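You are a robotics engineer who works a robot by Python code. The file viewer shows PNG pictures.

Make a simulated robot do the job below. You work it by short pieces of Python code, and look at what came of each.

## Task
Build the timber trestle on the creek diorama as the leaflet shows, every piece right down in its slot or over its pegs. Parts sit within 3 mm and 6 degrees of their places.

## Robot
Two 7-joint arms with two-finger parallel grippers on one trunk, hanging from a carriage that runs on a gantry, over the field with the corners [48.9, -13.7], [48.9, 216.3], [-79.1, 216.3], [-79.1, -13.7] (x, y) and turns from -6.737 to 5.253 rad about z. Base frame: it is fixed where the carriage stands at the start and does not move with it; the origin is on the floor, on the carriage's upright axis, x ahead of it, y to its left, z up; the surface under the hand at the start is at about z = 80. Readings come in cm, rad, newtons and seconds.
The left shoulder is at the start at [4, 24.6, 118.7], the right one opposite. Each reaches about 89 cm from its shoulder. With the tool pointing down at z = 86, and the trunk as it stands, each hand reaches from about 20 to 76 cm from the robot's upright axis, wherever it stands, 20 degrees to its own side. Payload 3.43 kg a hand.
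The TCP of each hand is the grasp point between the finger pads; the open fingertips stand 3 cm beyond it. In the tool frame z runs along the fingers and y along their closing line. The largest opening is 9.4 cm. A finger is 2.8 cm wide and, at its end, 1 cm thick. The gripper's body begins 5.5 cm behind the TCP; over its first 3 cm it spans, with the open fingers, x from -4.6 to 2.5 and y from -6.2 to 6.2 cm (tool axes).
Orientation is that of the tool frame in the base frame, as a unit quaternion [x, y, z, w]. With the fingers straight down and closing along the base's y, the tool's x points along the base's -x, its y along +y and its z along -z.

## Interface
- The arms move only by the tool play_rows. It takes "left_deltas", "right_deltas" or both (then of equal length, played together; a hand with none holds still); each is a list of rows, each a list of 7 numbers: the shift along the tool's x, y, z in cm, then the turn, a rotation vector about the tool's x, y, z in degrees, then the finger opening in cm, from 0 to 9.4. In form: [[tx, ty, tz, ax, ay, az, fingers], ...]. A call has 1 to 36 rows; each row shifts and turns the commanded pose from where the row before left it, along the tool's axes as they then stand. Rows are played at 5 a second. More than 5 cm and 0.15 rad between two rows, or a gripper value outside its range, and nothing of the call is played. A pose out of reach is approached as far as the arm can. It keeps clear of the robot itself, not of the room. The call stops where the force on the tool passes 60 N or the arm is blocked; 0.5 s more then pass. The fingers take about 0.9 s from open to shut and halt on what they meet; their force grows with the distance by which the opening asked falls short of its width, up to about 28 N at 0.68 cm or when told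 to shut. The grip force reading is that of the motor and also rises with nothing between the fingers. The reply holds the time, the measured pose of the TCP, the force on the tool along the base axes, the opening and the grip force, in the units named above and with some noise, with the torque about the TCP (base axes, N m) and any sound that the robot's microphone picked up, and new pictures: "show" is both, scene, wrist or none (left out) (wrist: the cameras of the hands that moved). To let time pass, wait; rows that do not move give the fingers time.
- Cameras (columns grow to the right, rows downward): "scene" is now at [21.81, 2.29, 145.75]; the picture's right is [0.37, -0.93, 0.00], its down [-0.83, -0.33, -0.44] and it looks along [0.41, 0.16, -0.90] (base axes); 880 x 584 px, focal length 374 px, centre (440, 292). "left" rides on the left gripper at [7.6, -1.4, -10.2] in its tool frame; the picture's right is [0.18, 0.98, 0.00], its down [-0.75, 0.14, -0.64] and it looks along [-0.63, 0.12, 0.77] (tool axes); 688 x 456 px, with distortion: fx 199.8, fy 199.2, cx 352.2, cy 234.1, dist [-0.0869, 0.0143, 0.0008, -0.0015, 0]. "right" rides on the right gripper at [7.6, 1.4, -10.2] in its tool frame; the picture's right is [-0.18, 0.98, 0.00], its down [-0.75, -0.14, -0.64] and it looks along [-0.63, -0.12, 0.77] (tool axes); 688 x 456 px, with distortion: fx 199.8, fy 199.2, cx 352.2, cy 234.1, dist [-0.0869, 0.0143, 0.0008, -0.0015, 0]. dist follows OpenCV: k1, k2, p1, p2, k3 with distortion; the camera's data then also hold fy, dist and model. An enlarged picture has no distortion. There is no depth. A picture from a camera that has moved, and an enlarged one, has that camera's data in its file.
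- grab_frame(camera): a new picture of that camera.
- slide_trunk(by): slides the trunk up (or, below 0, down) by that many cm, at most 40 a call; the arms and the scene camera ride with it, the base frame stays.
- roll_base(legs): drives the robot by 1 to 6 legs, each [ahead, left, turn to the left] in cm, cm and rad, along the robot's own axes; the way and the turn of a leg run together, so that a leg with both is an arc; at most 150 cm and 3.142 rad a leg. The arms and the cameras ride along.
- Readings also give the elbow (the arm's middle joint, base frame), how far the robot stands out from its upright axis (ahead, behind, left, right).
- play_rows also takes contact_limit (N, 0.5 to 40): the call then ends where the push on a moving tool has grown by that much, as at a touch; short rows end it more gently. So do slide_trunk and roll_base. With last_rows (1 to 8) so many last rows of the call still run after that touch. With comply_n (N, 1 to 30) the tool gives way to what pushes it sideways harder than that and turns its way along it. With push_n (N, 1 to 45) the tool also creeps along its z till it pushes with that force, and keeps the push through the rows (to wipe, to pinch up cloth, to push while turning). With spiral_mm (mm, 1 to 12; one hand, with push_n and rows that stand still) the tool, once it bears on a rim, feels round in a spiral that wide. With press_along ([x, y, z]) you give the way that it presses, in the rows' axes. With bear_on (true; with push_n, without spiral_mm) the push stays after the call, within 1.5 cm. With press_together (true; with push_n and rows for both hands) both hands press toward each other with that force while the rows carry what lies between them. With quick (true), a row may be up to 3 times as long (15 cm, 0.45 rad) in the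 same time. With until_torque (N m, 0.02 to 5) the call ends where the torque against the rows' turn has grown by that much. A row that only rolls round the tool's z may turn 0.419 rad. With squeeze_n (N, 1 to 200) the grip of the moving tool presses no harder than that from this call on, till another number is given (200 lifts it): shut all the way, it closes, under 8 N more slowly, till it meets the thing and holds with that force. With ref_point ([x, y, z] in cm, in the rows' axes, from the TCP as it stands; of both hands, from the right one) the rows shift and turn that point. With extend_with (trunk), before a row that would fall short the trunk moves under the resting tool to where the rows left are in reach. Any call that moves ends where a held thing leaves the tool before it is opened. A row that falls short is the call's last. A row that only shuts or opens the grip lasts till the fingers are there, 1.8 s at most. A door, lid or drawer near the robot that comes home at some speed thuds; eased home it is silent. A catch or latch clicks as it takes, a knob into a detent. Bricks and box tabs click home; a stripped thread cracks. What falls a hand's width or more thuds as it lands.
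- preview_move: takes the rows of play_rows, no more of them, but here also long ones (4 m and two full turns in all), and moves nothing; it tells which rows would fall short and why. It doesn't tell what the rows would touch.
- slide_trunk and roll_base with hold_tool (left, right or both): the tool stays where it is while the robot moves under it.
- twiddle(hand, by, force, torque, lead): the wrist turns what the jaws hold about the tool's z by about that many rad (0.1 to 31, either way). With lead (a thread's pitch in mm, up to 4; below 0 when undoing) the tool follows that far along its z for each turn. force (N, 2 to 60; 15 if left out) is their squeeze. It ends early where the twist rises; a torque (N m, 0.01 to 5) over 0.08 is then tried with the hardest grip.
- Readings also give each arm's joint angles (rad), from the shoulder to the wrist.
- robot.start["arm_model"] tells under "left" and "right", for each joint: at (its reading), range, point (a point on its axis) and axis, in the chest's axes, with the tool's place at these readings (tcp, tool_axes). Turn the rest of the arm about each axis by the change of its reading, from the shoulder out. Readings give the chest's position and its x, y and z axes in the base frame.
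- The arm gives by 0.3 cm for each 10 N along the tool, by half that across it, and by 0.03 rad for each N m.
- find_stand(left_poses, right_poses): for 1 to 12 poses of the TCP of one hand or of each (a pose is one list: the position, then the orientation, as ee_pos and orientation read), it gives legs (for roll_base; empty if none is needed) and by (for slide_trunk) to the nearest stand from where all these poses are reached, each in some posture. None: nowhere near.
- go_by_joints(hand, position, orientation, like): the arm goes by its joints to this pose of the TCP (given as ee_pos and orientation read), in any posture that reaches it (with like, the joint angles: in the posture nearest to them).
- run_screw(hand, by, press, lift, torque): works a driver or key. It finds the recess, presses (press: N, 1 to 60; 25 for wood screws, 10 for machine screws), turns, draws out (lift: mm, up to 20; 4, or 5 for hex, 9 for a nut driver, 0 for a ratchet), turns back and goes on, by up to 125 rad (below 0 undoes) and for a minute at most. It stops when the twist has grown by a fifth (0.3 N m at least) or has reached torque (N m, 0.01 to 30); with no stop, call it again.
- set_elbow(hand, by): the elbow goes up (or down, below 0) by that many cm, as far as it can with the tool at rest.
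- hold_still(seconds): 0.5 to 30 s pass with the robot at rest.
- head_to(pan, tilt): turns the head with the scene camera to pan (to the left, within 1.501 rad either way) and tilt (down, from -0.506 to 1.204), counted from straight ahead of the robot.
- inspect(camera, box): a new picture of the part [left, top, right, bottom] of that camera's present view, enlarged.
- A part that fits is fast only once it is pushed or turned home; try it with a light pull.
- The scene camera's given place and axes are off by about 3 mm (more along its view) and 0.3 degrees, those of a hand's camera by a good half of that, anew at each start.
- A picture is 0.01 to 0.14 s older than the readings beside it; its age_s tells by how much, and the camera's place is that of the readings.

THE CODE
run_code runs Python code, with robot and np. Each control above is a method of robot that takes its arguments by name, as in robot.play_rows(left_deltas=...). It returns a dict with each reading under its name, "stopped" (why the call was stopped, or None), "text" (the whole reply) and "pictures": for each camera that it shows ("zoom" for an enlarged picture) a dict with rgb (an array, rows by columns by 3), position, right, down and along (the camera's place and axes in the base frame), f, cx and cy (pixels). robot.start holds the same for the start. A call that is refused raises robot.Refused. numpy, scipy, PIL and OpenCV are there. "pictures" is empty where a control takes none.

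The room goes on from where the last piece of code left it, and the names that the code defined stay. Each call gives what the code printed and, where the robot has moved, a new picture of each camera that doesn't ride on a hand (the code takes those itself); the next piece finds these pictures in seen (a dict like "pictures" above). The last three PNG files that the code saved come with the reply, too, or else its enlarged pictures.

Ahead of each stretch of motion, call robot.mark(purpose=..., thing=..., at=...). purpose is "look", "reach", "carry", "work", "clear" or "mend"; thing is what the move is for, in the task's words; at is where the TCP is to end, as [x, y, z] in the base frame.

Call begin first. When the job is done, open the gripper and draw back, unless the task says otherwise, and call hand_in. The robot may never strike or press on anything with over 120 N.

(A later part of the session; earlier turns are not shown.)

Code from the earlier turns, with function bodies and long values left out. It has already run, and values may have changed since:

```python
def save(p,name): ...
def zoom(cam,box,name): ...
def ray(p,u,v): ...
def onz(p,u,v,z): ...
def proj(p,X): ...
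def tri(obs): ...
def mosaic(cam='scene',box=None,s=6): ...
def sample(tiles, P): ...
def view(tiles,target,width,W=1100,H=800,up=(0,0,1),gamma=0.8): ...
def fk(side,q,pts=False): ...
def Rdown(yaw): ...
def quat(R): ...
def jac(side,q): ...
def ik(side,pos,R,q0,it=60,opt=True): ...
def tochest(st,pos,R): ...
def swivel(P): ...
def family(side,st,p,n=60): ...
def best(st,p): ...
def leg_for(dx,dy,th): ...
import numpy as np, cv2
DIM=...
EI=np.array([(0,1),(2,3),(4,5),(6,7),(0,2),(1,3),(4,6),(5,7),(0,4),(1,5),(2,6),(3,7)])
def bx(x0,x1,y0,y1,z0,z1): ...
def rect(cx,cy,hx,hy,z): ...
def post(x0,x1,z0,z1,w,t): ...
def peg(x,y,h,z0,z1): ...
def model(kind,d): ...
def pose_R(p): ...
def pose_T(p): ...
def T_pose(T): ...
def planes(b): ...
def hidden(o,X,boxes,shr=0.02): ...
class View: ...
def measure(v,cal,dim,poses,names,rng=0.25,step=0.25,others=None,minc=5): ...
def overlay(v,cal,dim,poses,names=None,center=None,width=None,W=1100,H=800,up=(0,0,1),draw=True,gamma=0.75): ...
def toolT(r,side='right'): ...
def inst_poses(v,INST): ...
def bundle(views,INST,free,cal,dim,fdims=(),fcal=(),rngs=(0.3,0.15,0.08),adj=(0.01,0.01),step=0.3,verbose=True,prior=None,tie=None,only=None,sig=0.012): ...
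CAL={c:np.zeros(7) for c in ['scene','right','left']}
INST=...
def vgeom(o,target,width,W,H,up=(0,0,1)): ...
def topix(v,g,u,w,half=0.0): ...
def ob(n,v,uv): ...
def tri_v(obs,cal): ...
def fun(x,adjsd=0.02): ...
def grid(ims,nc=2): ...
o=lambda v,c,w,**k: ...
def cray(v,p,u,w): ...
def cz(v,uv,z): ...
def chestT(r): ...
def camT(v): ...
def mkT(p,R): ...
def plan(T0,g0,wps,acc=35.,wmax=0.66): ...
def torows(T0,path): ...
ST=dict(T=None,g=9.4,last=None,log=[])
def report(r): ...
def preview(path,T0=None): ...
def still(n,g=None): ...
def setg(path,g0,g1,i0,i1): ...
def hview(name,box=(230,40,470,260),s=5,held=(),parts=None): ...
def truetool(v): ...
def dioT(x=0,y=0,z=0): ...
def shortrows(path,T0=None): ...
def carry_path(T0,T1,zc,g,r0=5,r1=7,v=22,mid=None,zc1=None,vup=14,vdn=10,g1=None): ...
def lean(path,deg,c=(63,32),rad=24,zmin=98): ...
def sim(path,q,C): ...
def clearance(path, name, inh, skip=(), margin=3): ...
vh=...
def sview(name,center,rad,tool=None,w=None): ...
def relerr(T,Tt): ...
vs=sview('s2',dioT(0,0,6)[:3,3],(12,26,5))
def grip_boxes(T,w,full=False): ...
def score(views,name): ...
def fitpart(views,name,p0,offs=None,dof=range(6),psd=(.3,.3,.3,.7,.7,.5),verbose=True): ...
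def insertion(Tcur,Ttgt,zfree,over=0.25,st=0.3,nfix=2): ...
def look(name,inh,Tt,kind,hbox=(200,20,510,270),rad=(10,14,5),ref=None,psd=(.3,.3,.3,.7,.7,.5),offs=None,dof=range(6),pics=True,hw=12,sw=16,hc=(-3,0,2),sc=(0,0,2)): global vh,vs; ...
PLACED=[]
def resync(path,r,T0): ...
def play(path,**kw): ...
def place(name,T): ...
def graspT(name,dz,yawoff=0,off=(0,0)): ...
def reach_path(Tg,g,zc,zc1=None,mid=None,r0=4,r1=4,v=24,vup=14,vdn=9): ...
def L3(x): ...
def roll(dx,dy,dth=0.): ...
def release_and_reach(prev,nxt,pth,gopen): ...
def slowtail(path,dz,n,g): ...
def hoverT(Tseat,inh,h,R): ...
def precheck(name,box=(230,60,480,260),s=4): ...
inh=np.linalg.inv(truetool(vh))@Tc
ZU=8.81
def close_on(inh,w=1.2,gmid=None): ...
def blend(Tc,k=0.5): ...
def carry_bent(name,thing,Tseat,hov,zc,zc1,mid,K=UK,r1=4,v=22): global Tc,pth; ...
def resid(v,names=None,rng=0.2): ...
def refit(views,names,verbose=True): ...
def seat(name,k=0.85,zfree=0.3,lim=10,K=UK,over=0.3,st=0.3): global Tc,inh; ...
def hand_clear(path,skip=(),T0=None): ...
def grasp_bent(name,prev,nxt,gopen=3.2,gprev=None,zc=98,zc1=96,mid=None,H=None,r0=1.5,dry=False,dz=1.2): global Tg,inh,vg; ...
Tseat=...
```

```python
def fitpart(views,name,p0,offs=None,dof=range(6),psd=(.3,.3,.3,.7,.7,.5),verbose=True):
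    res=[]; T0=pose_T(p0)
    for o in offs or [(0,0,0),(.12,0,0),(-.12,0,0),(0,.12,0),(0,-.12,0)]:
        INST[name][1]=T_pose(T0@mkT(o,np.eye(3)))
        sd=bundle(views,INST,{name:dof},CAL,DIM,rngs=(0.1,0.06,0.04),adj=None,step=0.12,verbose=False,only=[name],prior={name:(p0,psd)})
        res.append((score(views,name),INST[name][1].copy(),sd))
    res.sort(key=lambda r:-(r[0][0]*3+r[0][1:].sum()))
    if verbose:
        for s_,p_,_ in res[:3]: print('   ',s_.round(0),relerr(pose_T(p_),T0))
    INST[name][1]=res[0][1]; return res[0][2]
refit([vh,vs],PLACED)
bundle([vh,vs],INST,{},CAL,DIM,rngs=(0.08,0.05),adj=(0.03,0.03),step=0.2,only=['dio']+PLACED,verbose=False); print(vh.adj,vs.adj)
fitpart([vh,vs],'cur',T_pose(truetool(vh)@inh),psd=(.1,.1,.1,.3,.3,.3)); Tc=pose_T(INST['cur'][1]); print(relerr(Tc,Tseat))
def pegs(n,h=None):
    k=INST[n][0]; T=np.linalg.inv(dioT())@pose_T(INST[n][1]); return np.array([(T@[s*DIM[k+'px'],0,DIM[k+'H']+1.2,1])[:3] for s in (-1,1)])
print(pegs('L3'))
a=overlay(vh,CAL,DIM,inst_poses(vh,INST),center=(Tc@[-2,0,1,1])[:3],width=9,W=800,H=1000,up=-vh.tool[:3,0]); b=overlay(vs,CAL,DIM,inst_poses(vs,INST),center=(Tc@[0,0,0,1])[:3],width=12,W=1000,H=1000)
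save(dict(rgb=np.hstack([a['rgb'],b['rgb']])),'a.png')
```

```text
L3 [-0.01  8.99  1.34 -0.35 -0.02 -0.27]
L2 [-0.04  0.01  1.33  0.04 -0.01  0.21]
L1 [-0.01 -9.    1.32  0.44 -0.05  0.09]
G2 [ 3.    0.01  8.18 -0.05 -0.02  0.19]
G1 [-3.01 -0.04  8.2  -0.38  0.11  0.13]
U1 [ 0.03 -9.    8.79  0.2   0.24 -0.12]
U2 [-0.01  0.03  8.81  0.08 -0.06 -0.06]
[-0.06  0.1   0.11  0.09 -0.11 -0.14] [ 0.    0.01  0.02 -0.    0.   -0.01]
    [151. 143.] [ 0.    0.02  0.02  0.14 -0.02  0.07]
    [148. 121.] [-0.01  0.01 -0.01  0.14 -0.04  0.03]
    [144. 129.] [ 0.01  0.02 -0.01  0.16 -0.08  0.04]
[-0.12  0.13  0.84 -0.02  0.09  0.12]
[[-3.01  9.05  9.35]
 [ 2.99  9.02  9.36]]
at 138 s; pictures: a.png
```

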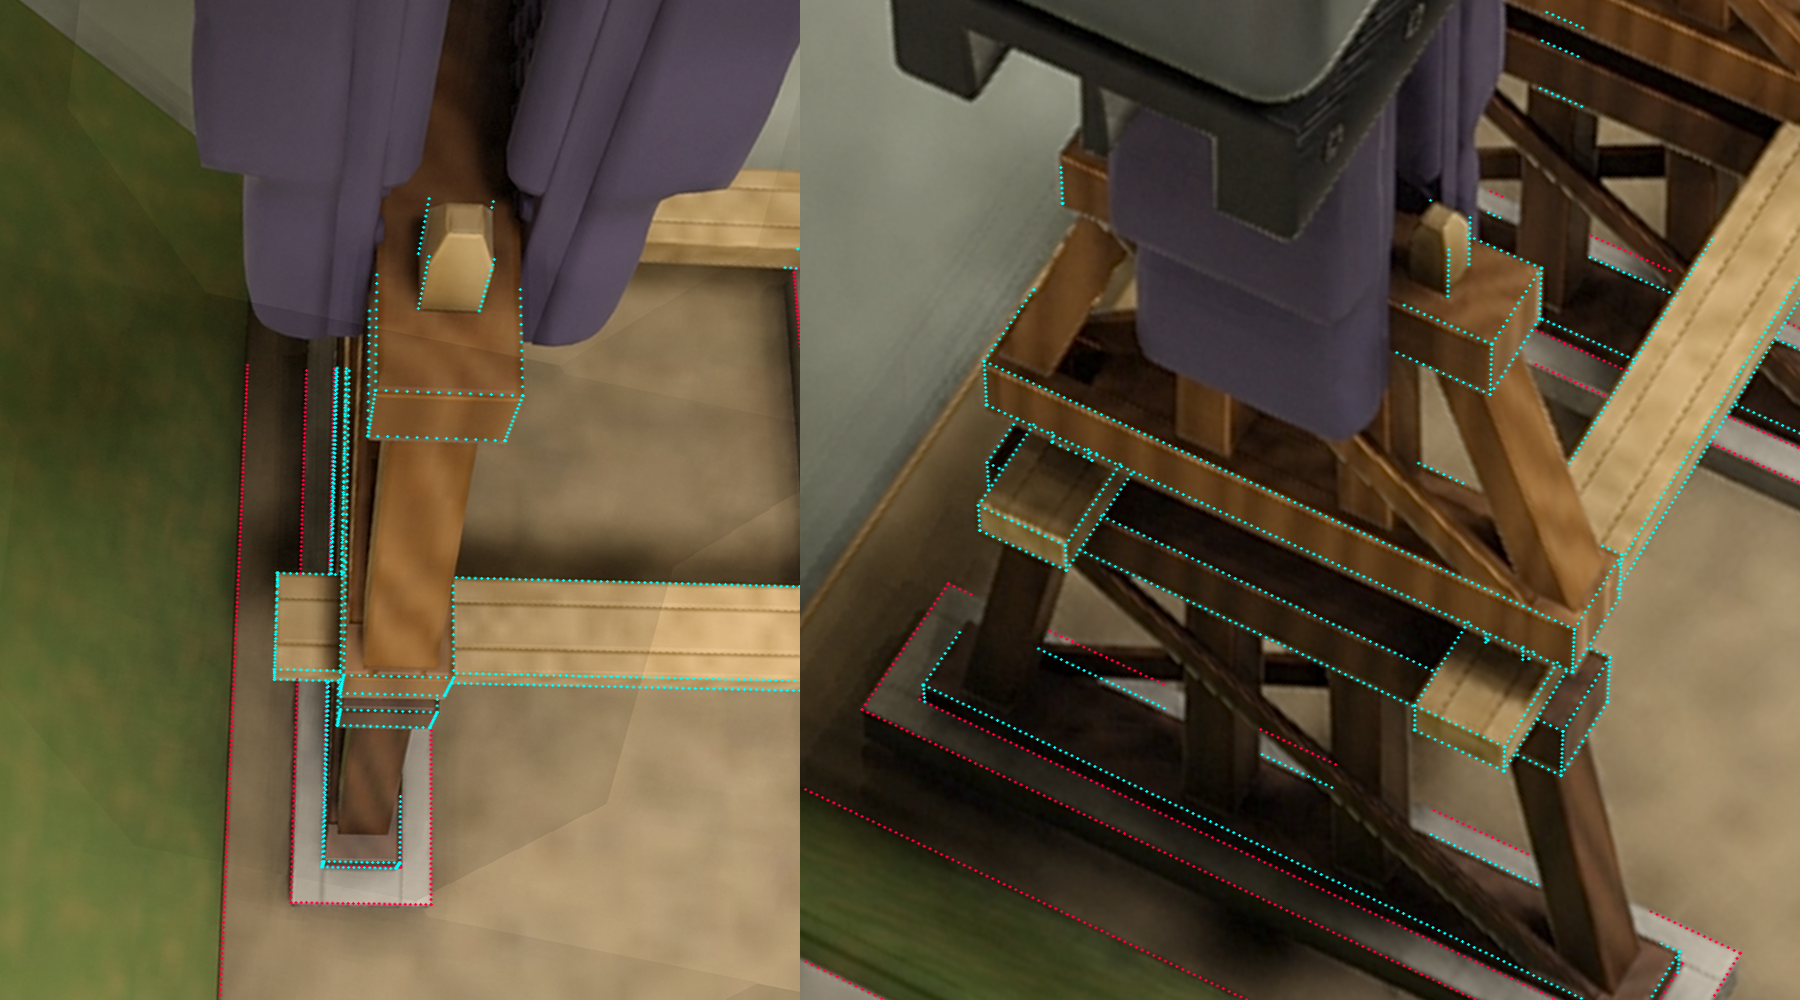

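```python
seat('U3',k=0.9,zfree=-0.08,st=0.25)
```

```text
t=140.4 stop=stopped in row 7 (right hand): the force on the tool changed by as much as was asked; the commanded pose now lies on the row's line, as far along as the tool got pos=[51.61 10.54 96.21] err=[-0.03  0.25  0.  ] rot=[-0.1   0.19  0.28] F=[0.2 0.1 1.2] M=[0.02 0.03 0.01] w=1.10 gf=19.1 q=[ 0.79  1.69 -1.72  1.73 -0.65 -0.05  2.09]
   | right joints allow a turn about the tool's z of: [0.873, -5.061]
   | stopped in row 7 (right hand): the force on the tool changed by as much as was asked; the commanded pose now lies on the row's line, as far along as the tool got
adj [-0.02  0.15  0.02  0.16 -0.15  0.02] [ 0.    0.01  0.02  0.    0.   -0.01]
    [160. 130.] [-0.02  0.    0.02  0.01 -0.1   0.02]
    [155. 136.] [-0.02  0.    0.02  0.04 -0.03 -0.  ]
    [150. 104.] [ 0.07  0.01  0.05  0.08 -0.67  0.19]
err [-0.07 -0.04 -0.02 -0.04 -0.05  0.11] sd [0.009, 0.009, 0.017, 0.121, 0.081, 0.113]
tool err [ 0.16  0.11 -0.04  0.18  0.18 -0.33]
at 140 s; pictures: scene, a.png
```

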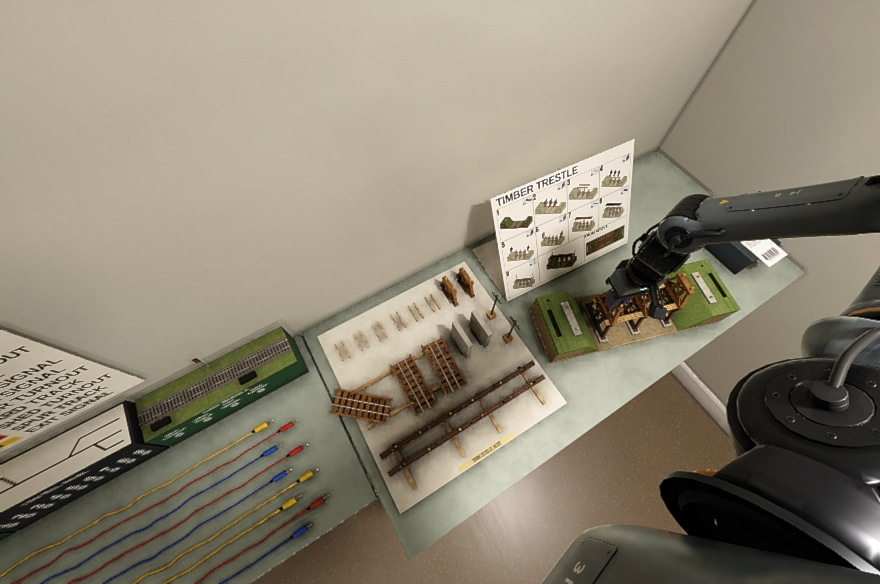

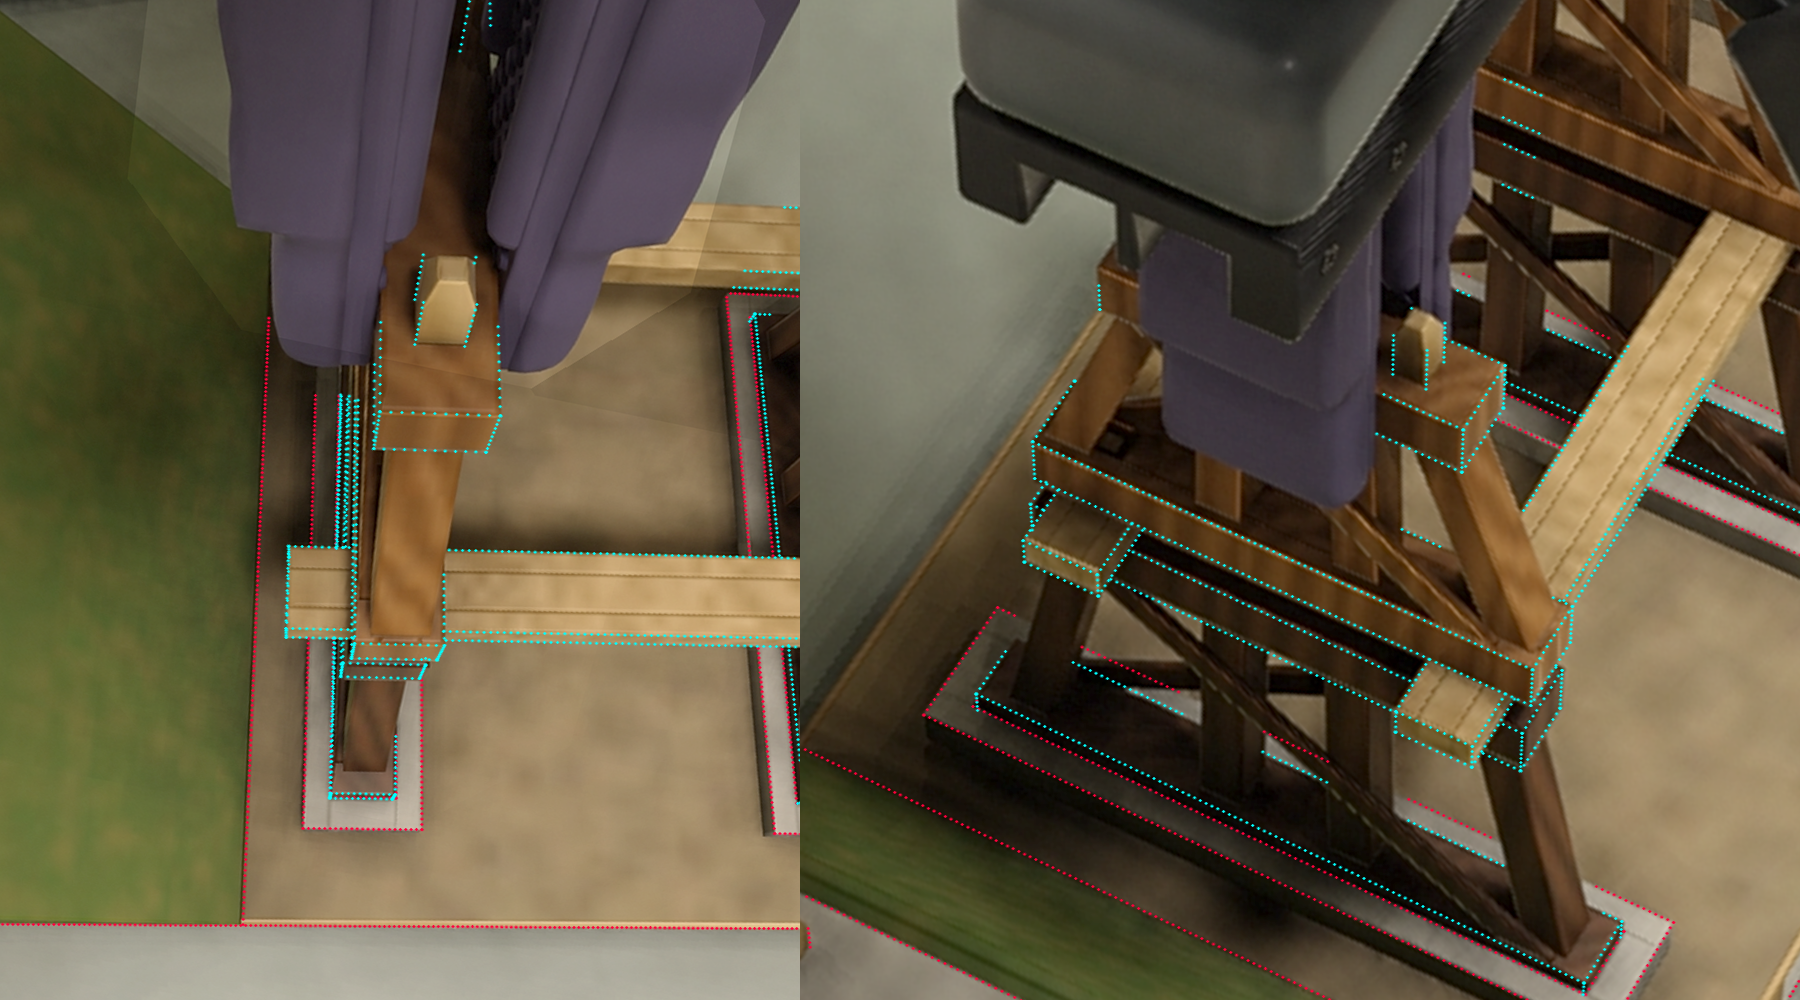

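```python
place('U3',Tseat)
ST['T'][:3,3]+=[-0.1,0.15,0]
if grasp_bent('U4','third upper bent','right bank bent',zc=101.6,zc1=98,mid=[[67,26,100.5]]):
    Tseat=dioT(0,-18,DIM['zf']+0.05)
    carry_bent('U4','right bank bent',Tseat,1.3,101.5,105.3,[[66,26,104.5],[55,7,105.6]],r1=4)
```

```text
20 every row is in reach
1.0U3 1.0U3 1.4U3 1.8U3 1.9U3 2.7U3 6.1U3 8.1P2 5.1P2 4.2P2 4.6P2 5.5P2 5.8U4 4.1U4 2.4U4 1.4U4 1.0U4 1.0U4 1.0U4 0.9U4
t=141.2 stop=None pos=[51.59 10.42 96.19] err=[ 0.05 -0.02 -0.02] rot=[-0.1   0.19  0.28] F=[-0.2 -0.3 -0.6] M=[0.   0.04 0.02] w=3.23 gf=0.0 q=[ 0.79  1.69 -1.72  1.73 -0.64 -0.05  2.09]
   | right_mean force: [0.07, -0.09, 0.85]
   | right joints allow a turn about the tool's z of: [0.873, -5.061]
t=145.5 stop=None pos=[78.49 38.67 87.96] err=[-0.    0.04 -0.09] rot=[-0.23  0.46 -0.09] F=[0.5 0.8 1.1] M=[-0.03 -0.03  0.01] w=3.23 gf=0.1 q=[ 1.    0.63 -1.56  0.86 -1.03 -0.13  1.98]
   | right joints allow a turn about the tool's z of: [5.585, -5.585]
adj [-0.12  0.06  0.04  0.14 -0.13  0.06] in tool [-0.15 -0.08  7.04] tool err (world) [-0.11  0.09 -0.09] rot [ 0.12  0.28 -0.12]
4.0U5 4.0U5 4.0U5 4.1U5 4.8U5 6.0U5 4.5P2 3.4P2 3.5P2 5.4P2 8.3P1 7.8dio 5.2U3 2.0U3 1.9U3 2.5U2 2.0U2 2.7U1 2.0U1 2.7U1 5.5U1 5.7dio 3.7dio 1.9dio 1.2dio 1.0dio 0.7dio 0.5dio
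28 [] every row is in reach
t=146.8 stop=None pos=[78.49 38.66 87.96] err=[-0.    0.03 -0.09] rot=[-0.23  0.46 -0.09] F=[-0.2  0.4 -0.4] M=[-0.01  0.02  0.01] w=1.13 gf=18.6 q=[ 1.    0.63 -1.56  0.86 -1.03 -0.13  1.98]
   | right_mean force: [-0.22, 0.06, 0.05]
   | right joints allow a turn about the tool's z of: [5.585, -5.585]
t=152.7 stop=None pos=[ 43.61 -15.11  97.68] err=[0.13 0.17 0.22] rot=[-0.24 -0.08  0.05] F=[ 0.7 -0.3 -0.2] M=[ 0.01  0.02 -0.01] w=1.12 gf=18.7 q=[ 0.78  1.59 -2.16  0.91 -0.24  0.66  1.93]
   | right joints allow a turn about the tool's z of: [1.047, -4.887]
adj [ 0.   -0.01  0.02  0.05  0.06  0.03] [0.01 0.03 0.   0.02 0.   0.04]
    [173. 170.] [-0.   -0.03  0.04 -0.68 -0.07 -0.07]
    [169. 171.] [-0.   -0.03  0.04 -0.67 -0.03 -0.08]
    [167. 150.] [-0.   -0.   -0.01 -0.47  0.08  0.27]
err [ 0.07  0.1   1.45 -0.76 -0.45  0.02] sd [0.008, 0.009, 0.011, 0.125, 0.08, 0.105]
tool err [-0.06  0.15 -0.11  0.2  -0.11 -0.21]
at 153 s; pictures: scene, b.png, a.png
```

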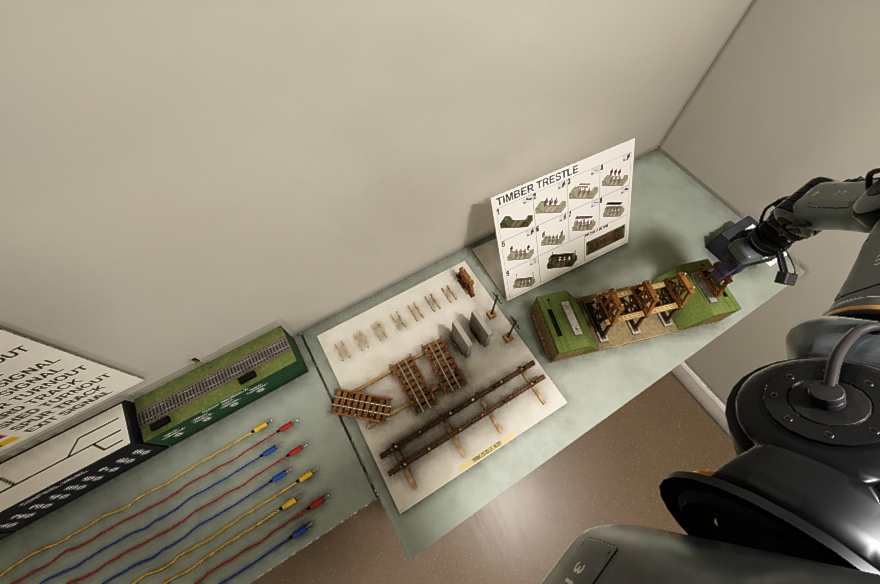

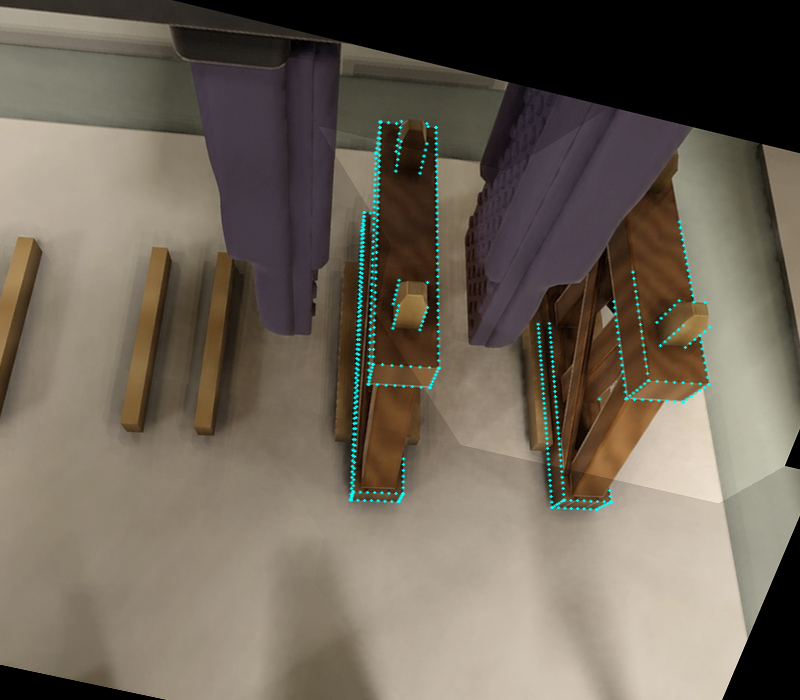

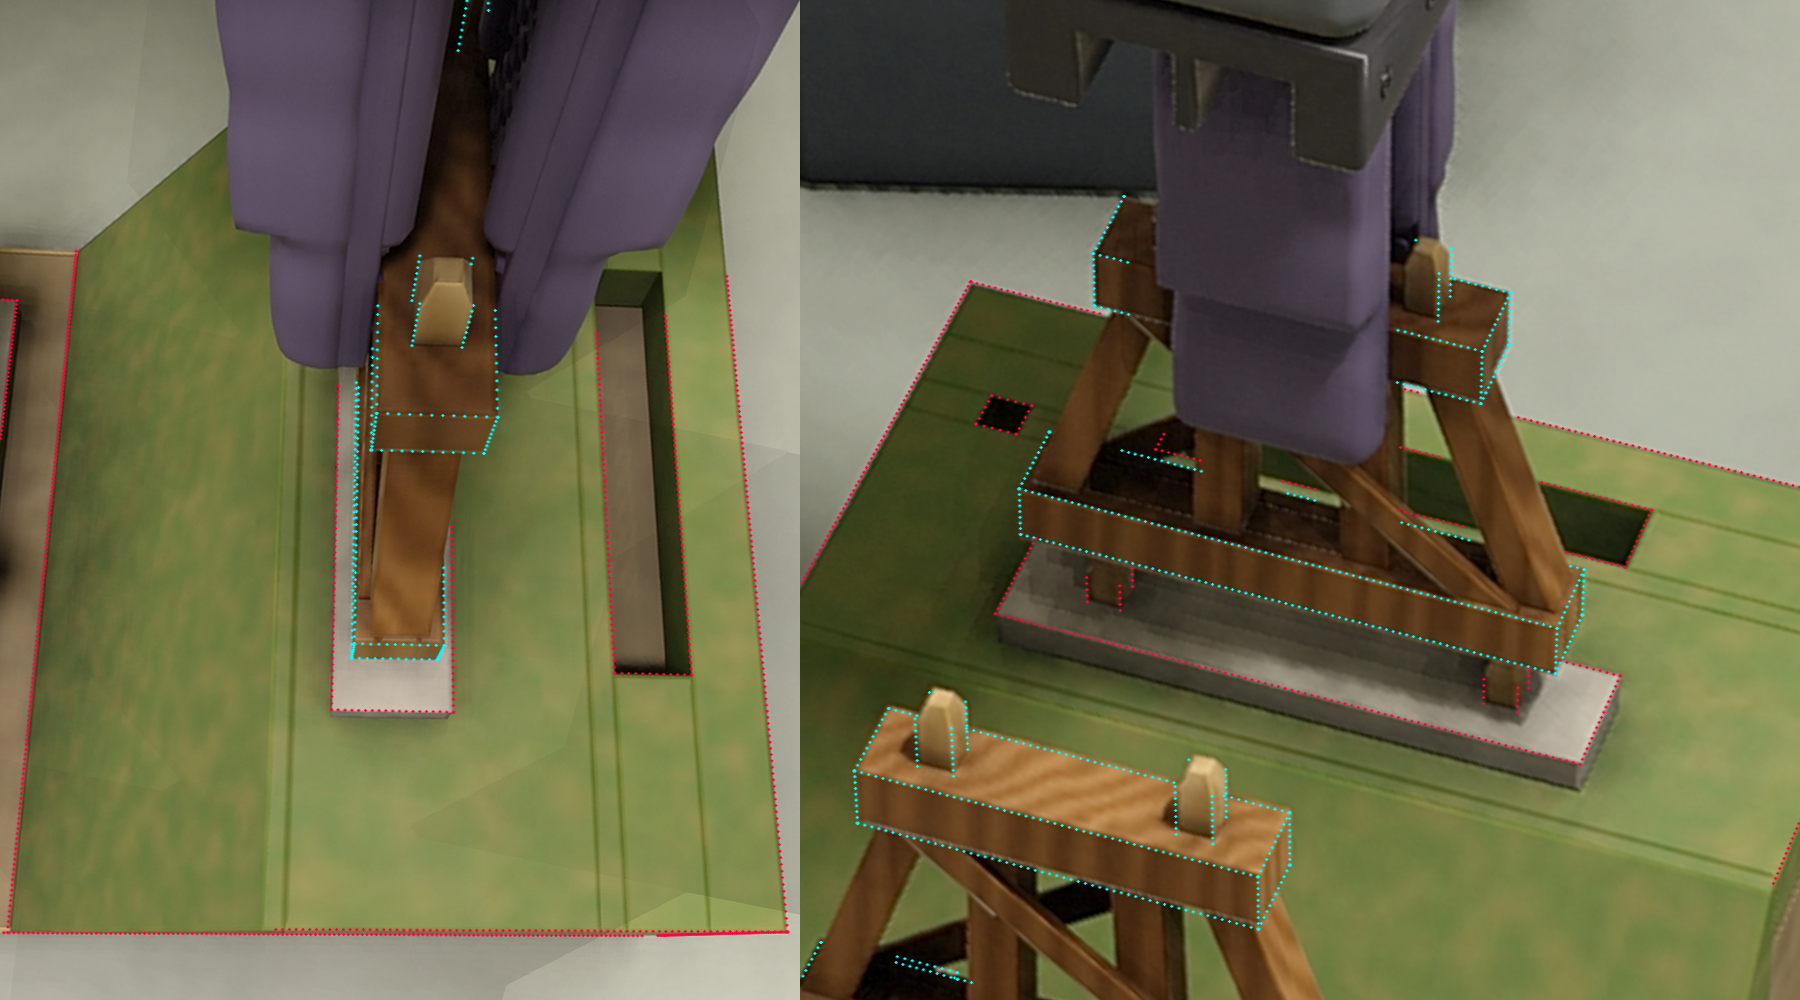

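```python
seat('U4',k=0.55,zfree=0.35)
```

```text
t=155.0 stop=stopped in row 7 (right hand): the force on the tool changed by as much as was asked; the commanded pose now lies on the row's line, as far along as the tool got pos=[ 43.57 -15.32  96.13] err=[0.11 0.08 0.  ] rot=[0.   0.28 0.09] F=[-1.1  0.   1.6] M=[ 0.02  0.02 -0.04] w=1.12 gf=18.2 q=[ 0.69  1.52 -2.2   0.83 -0.09  0.71  2.05]
   | right joints allow a turn about the tool's z of: [0.873, -5.061]
   | stopped in row 7 (right hand): the force on the tool changed by as much as was asked; the commanded pose now lies on the row's line, as far along as the tool got
adj [ 0.03  0.03  0.03  0.1  -0.02  0.08] [0.01 0.03 0.   0.02 0.   0.04]
    [174. 173.] [ 0.01  0.07 -0.03  0.86 -0.03  0.04]
    [173. 173.] [ 0.01  0.07 -0.03  0.86 -0.03  0.04]
    [130. 153.] [ 0.01  0.07 -0.01 -0.38 -0.12  0.03]
err [0.02 0.02 0.03 0.74 0.23 0.04] sd [0.008, 0.009, 0.011, 0.129, 0.083, 0.102]
tool err [-0.08  0.05 -0.05  0.23  0.2  -0.11]
at 155 s; pictures: scene, a.png
```

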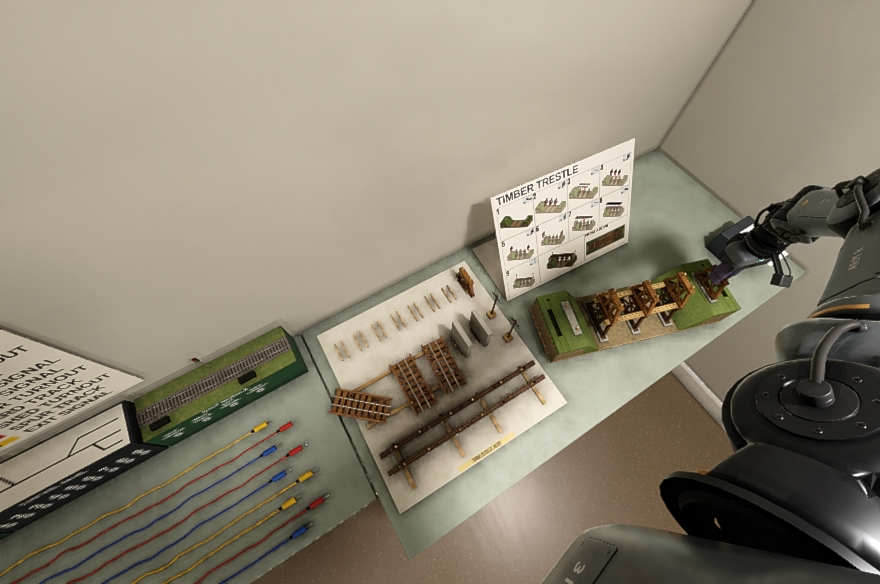

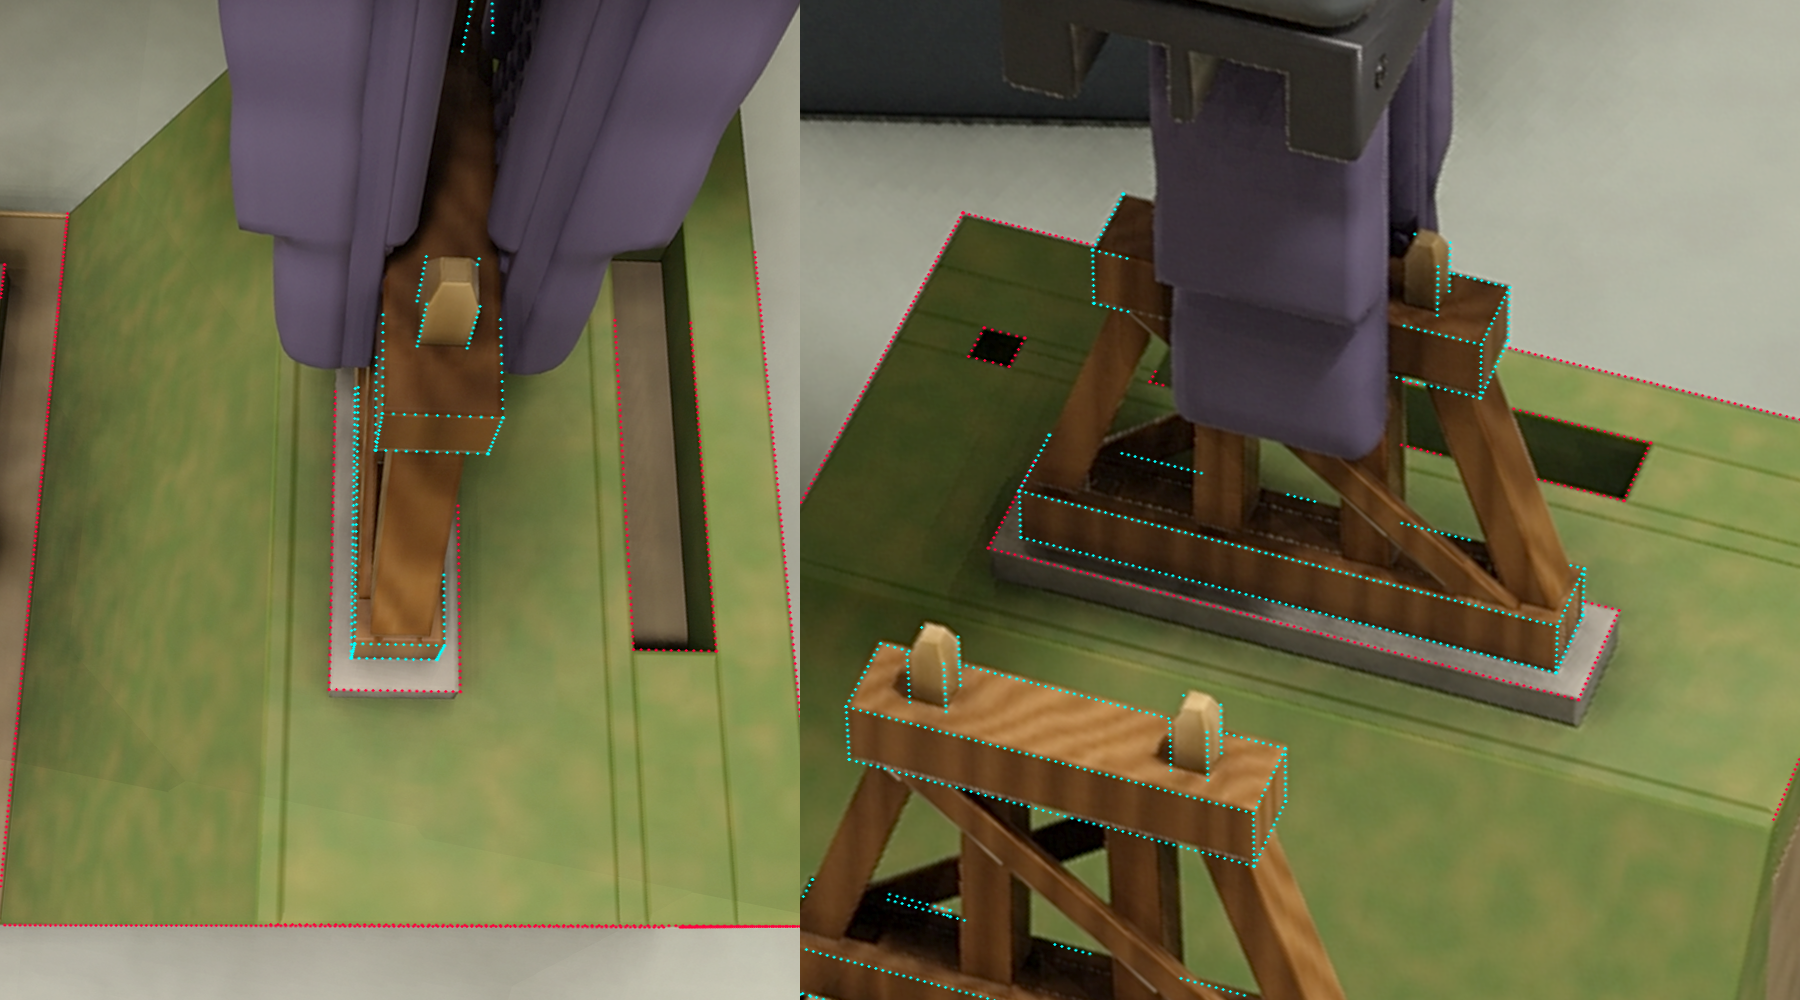

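```python
place('U4',Tseat)
LA=np.array([68.74,25.84,80.7]); LB=np.array([66.06,-15.79,80.7]); LC=np.array([81.1,-16.77,106.48])
def leaf_clear(path,inh=None,kind=None):
    ex=(LA-LB); Lx=np.linalg.norm(ex); ex/=Lx; ey=LC-LB; ey-=ex*(ey@ex); Ly=np.linalg.norm(ey); ey/=Ly; ez=np.cross(ex,ey); Rl=np.array([ex,ey,ez]); out=[]
    for T,g in path:
        B=grip_boxes(T,max(g,1.1),True)
        if kind: B+=[b@(T@inh)[:3,:3].T+(T@inh)[:3,3] for b in model(kind,DIM)[1]]
        X=np.concatenate([np.linspace(b[e0],b[e1],12) for b in B for e0,e1 in EI]); L=(X-LB)@Rl.T
        out.append(np.linalg.norm(np.maximum(0,np.maximum(-L,L-[Lx,Ly,0])),axis=1).min())
    return np.round(out,1)
Tg=graspT('U5',DIM['UH']+1.9)
pth=slowtail(reach_path(Tg,3.2,101.8,97.5,mid=[[66,28,101]],r0=1.5,r1=4,v=24,vdn=10),0.7,2,3.2); print(leaf_clear(pth)); print(hand_clear(pth)); print(shortrows(pth))
```

```text
[24.3 25.3 26.4 26.4 25.4 24.1 22.5 20.8 19.2 17.6 16.  14.3 12.7 10.6  7.8  4.7  3.4  3.2  3.3  3.4  3.3  3.2  3.2  3.2  3.2]
0.9U4 0.9U4 1.3U4 2.0U4 2.2U4 2.2U1 2.1U1 2.0U2 1.9U2 1.9U3 2.5U3 3.7U3 7.4U3 7.1P2 4.7P2 4.2P2 4.6P2 5.6U5 4.0U5 2.3U5 1.4U5 1.0U5 1.0U5 1.0U5 0.9U5
([], 'every row is in reach')
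at 155 s; pictures: scene
```

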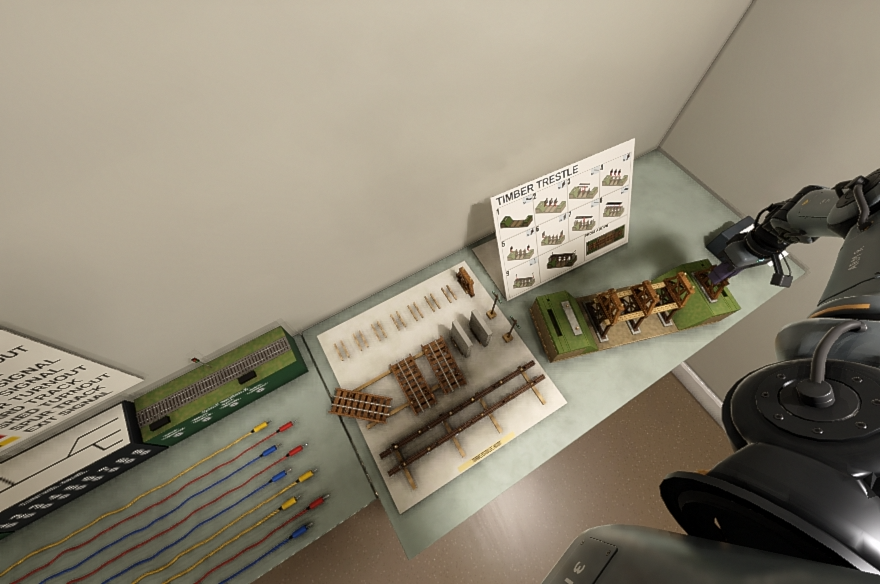

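```python
if grasp_bent('U5','right bank bent','left bank bent',zc=101.8,zc1=97.5,mid=[[66,28,101]]):
    Tseat=dioT(0,18,DIM['zf']+0.05)
    i2=inh.copy(); print(leaf_clear(carry_path(ST['T'],hoverT(Tseat,i2,2.1,Rdown(-17.5)),g=0,zc=102.3,zc1=101,mid=[[66,29.5,102.8]],r0=4,r1=2.5),i2,'U'))
    carry_bent('U5','left bank bent',Tseat,1.3,102.3,101,[[66,29.5,102.8]],r1=2.5)
```

```text
25 every row is in reach
0.9U4 0.9U4 1.3U4 2.0U4 2.2U4 2.2U1 2.1U1 2.0U2 1.9U2 1.9U3 2.5U3 3.7U3 7.4U3 7.1P2 4.7P2 4.2P2 4.6P2 5.6U5 4.0U5 2.3U5 1.4U5 1.0U5 1.0U5 1.0U5 0.9U5
t=155.7 stop=None pos=[ 43.67 -15.44  96.16] err=[ 0.21 -0.04  0.03] rot=[0.   0.28 0.09] F=[ 0.4  0.  -0.3] M=[ 0.02  0.01 -0.05] w=3.19 gf=0.1 q=[ 0.69  1.52 -2.2   0.83 -0.1   0.71  2.05]
   | right_mean force: [-0.59, 0.02, 0.49]
   | right joints allow a turn about the tool's z of: [0.873, -5.061]
t=161.1 stop=None pos=[78.22 33.4  87.51] err=[-0.21 -0.03 -0.53] rot=[0.   0.34 0.16] F=[-0.1 -0.2  0.2] M=[-0.03 -0.02  0.02] w=3.19 gf=0.1 q=[ 0.97  0.7  -1.51  0.81 -1.02 -0.1   1.86]
   | right joints allow a turn about the tool's z of: [5.585, -5.411]
adj [ 0.03 -0.05  0.04  0.15 -0.06  0.13] in tool [-0.28  0.02  6.7 ] tool err (world) [-0.23 -0.   -0.43] rot [ 0.11  0.38 -0.21]
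[ 3.2  3.3  3.4  3.4  3.7  4.6  5.5  5.4  5.4  7.4 10.  12.3 14.1 14.7 14.1 13.8]
7.0P2 6.9P2 6.7P2 5.7P2 5.5P2 5.2P2 4.6P2 3.3P2 3.1P2 3.9P2 4.8P1 6.2dio 4.6dio 3.5dio 1.9dio 1.2dio 1.0dio 0.7dio 0.5dio
19 [] every row is in reach
t=162.3 stop=None pos=[78.33 33.38 87.58] err=[-0.1  -0.05 -0.46] rot=[0.   0.34 0.16] F=[-0.3  1.   0.4] M=[-0.01 -0.04  0.01] w=1.11 gf=19.5 q=[ 0.97  0.69 -1.51  0.81 -1.02 -0.1   1.86]
   | right_mean force: [0.17, -0.12, -0.15]
   | right joints allow a turn about the tool's z of: [5.585, -5.411]
t=166.4 stop=None pos=[54.24 19.04 97.  ] err=[ 0.03 -0.04 -0.13] rot=[-0.42  0.3   0.16] F=[-0.6 -0.2  0.7] M=[0.   0.01 0.02] w=1.11 gf=19.0 q=[ 0.72  1.6  -1.52  1.89 -0.8  -0.21  2.29]
   | right joints allow a turn about the tool's z of: [0.698, -5.236]
adj [ 0.01  0.19  0.06 -0.08  0.01  0.02] [ 0.01  0.    0.   -0.01 -0.01 -0.05]
    [171. 157.] [-0.14  0.03  0.15 -0.1  -0.2   0.01]
    [168. 159.] [-0.14  0.03  0.15 -0.12 -0.23  0.07]
    [119.  96.] [-0.1   0.03 -0.02 -0.53  0.37  0.08]
err [-0.15 -0.04  1.34 -0.52 -0.37 -0.13] sd [0.009, 0.01, 0.021, 0.116, 0.079, 0.114]
tool err [-0.01 -0.01  0.11  0.53  0.21 -0.07]
at 166 s; pictures: scene, b.png, a.png
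```

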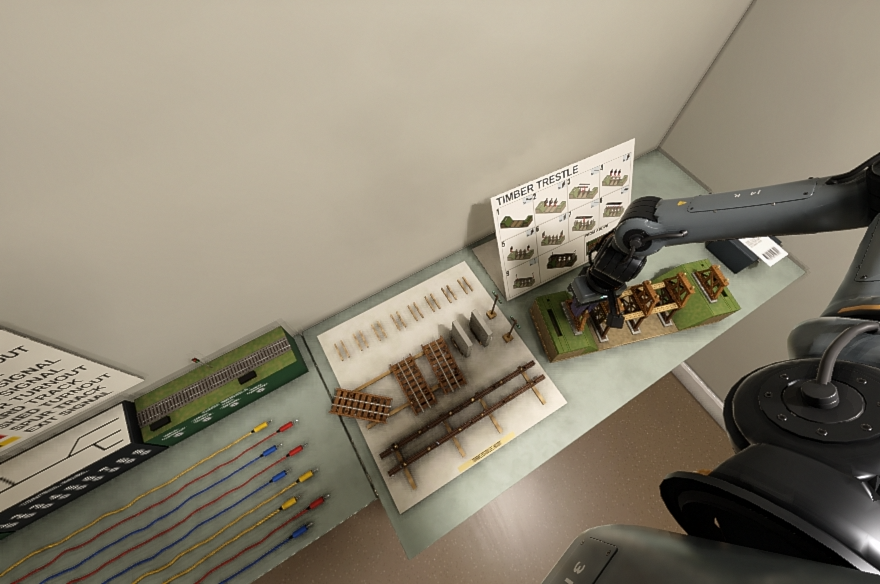

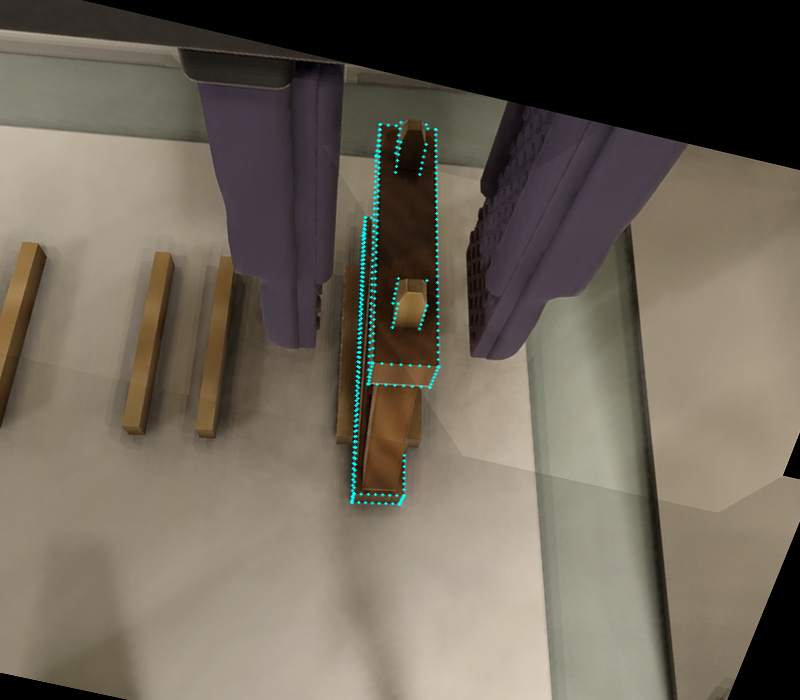

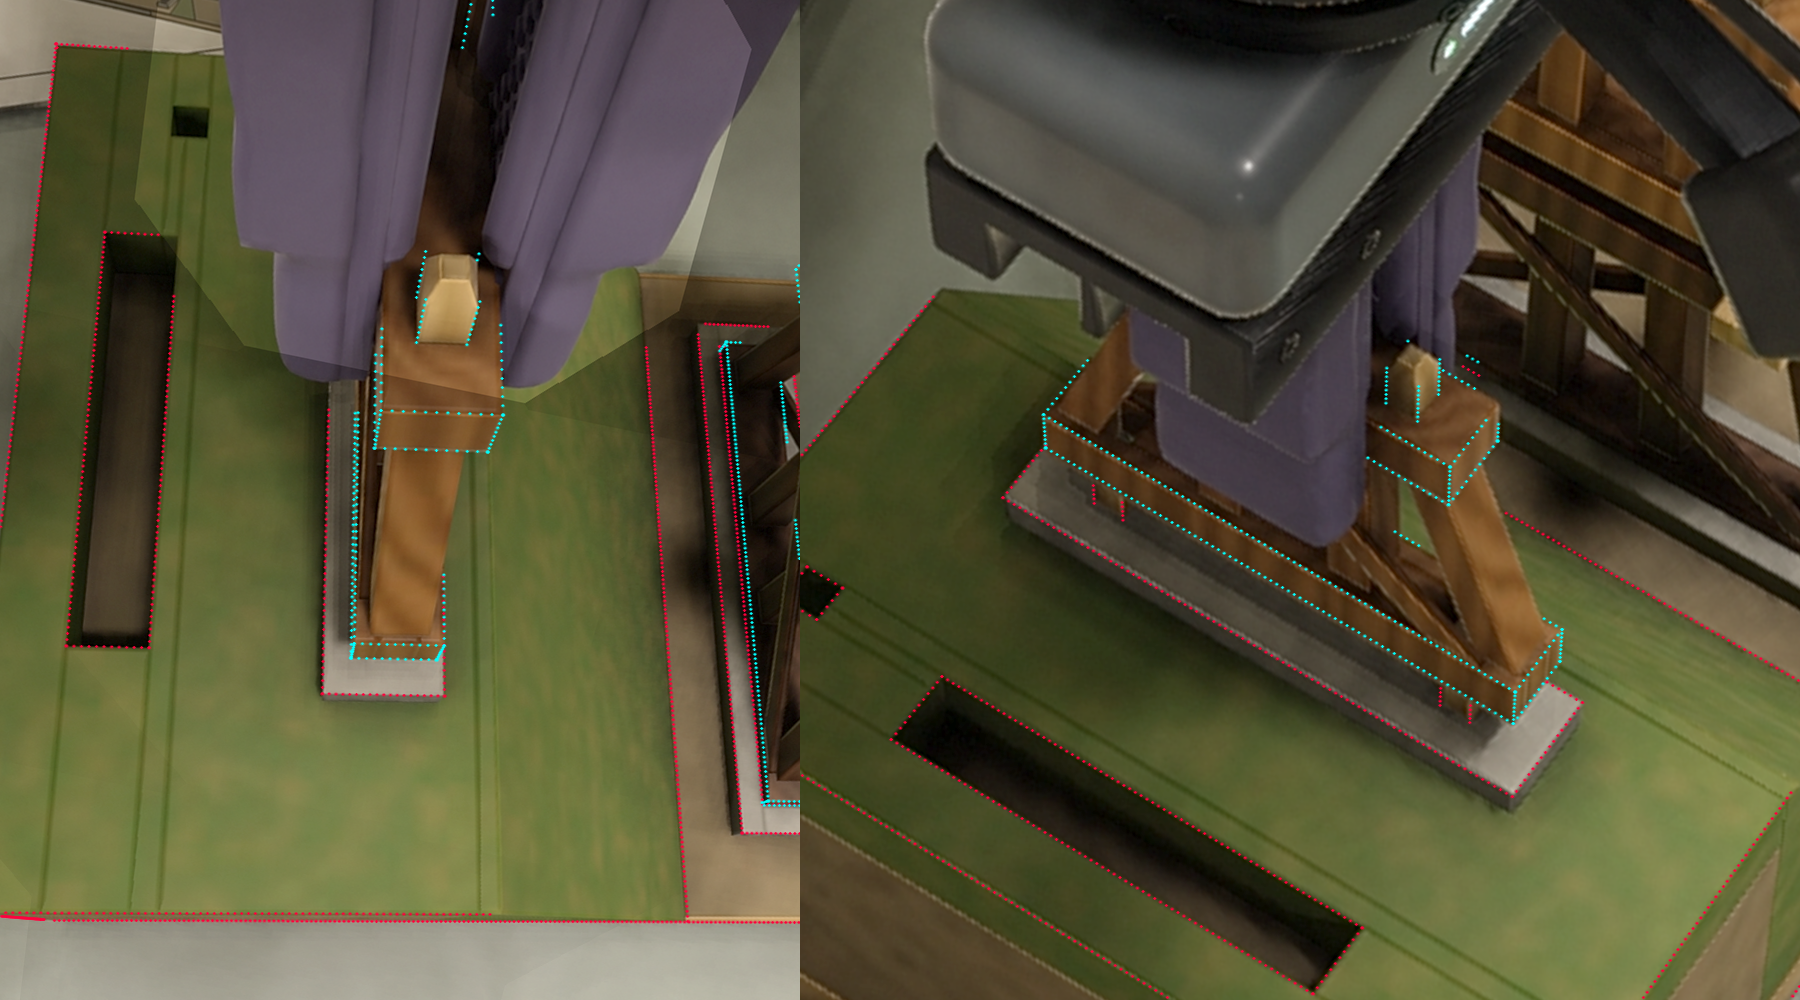

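```python
seat('U5',k=0.6,zfree=0.3)
```

```text
t=168.5 stop=stopped in row 7 (right hand): the force on the tool changed by as much as was asked; the commanded pose now lies on the row's line, as far along as the tool got pos=[54.41 18.96 95.81] err=[ 0.02 -0.04  0.  ] rot=[-0.15 -0.03 -0.11] F=[-0.3  1.   0.4] M=[-0.01  0.01 -0.04] w=1.11 gf=18.8 q=[ 0.7   1.58 -1.53  1.85 -0.77 -0.19  2.27]
   | right joints allow a turn about the tool's z of: [0.698, -5.236]
   | stopped in row 7 (right hand): the force on the tool changed by as much as was asked; the commanded pose now lies on the row's line, as far along as the tool got
adj [-0.03  0.04  0.   -0.09  0.08  0.18] [ 0.    0.   -0.   -0.01 -0.01 -0.05]
    [175. 147.] [ 0.   -0.   -0.01 -0.02 -0.21 -0.03]
    [173. 146.] [-0.   -0.   -0.01 -0.02 -0.19 -0.02]
    [161. 106.] [ 0.03  0.    0.    0.01 -0.17  0.06]
err [ 0.02 -0.02  0.12  0.07 -0.13 -0.13] sd [0.009, 0.009, 0.021, 0.119, 0.078, 0.119]
tool err [-0.04 -0.03  0.    0.23  0.2   0.06]
at 169 s; pictures: scene, a.png
```

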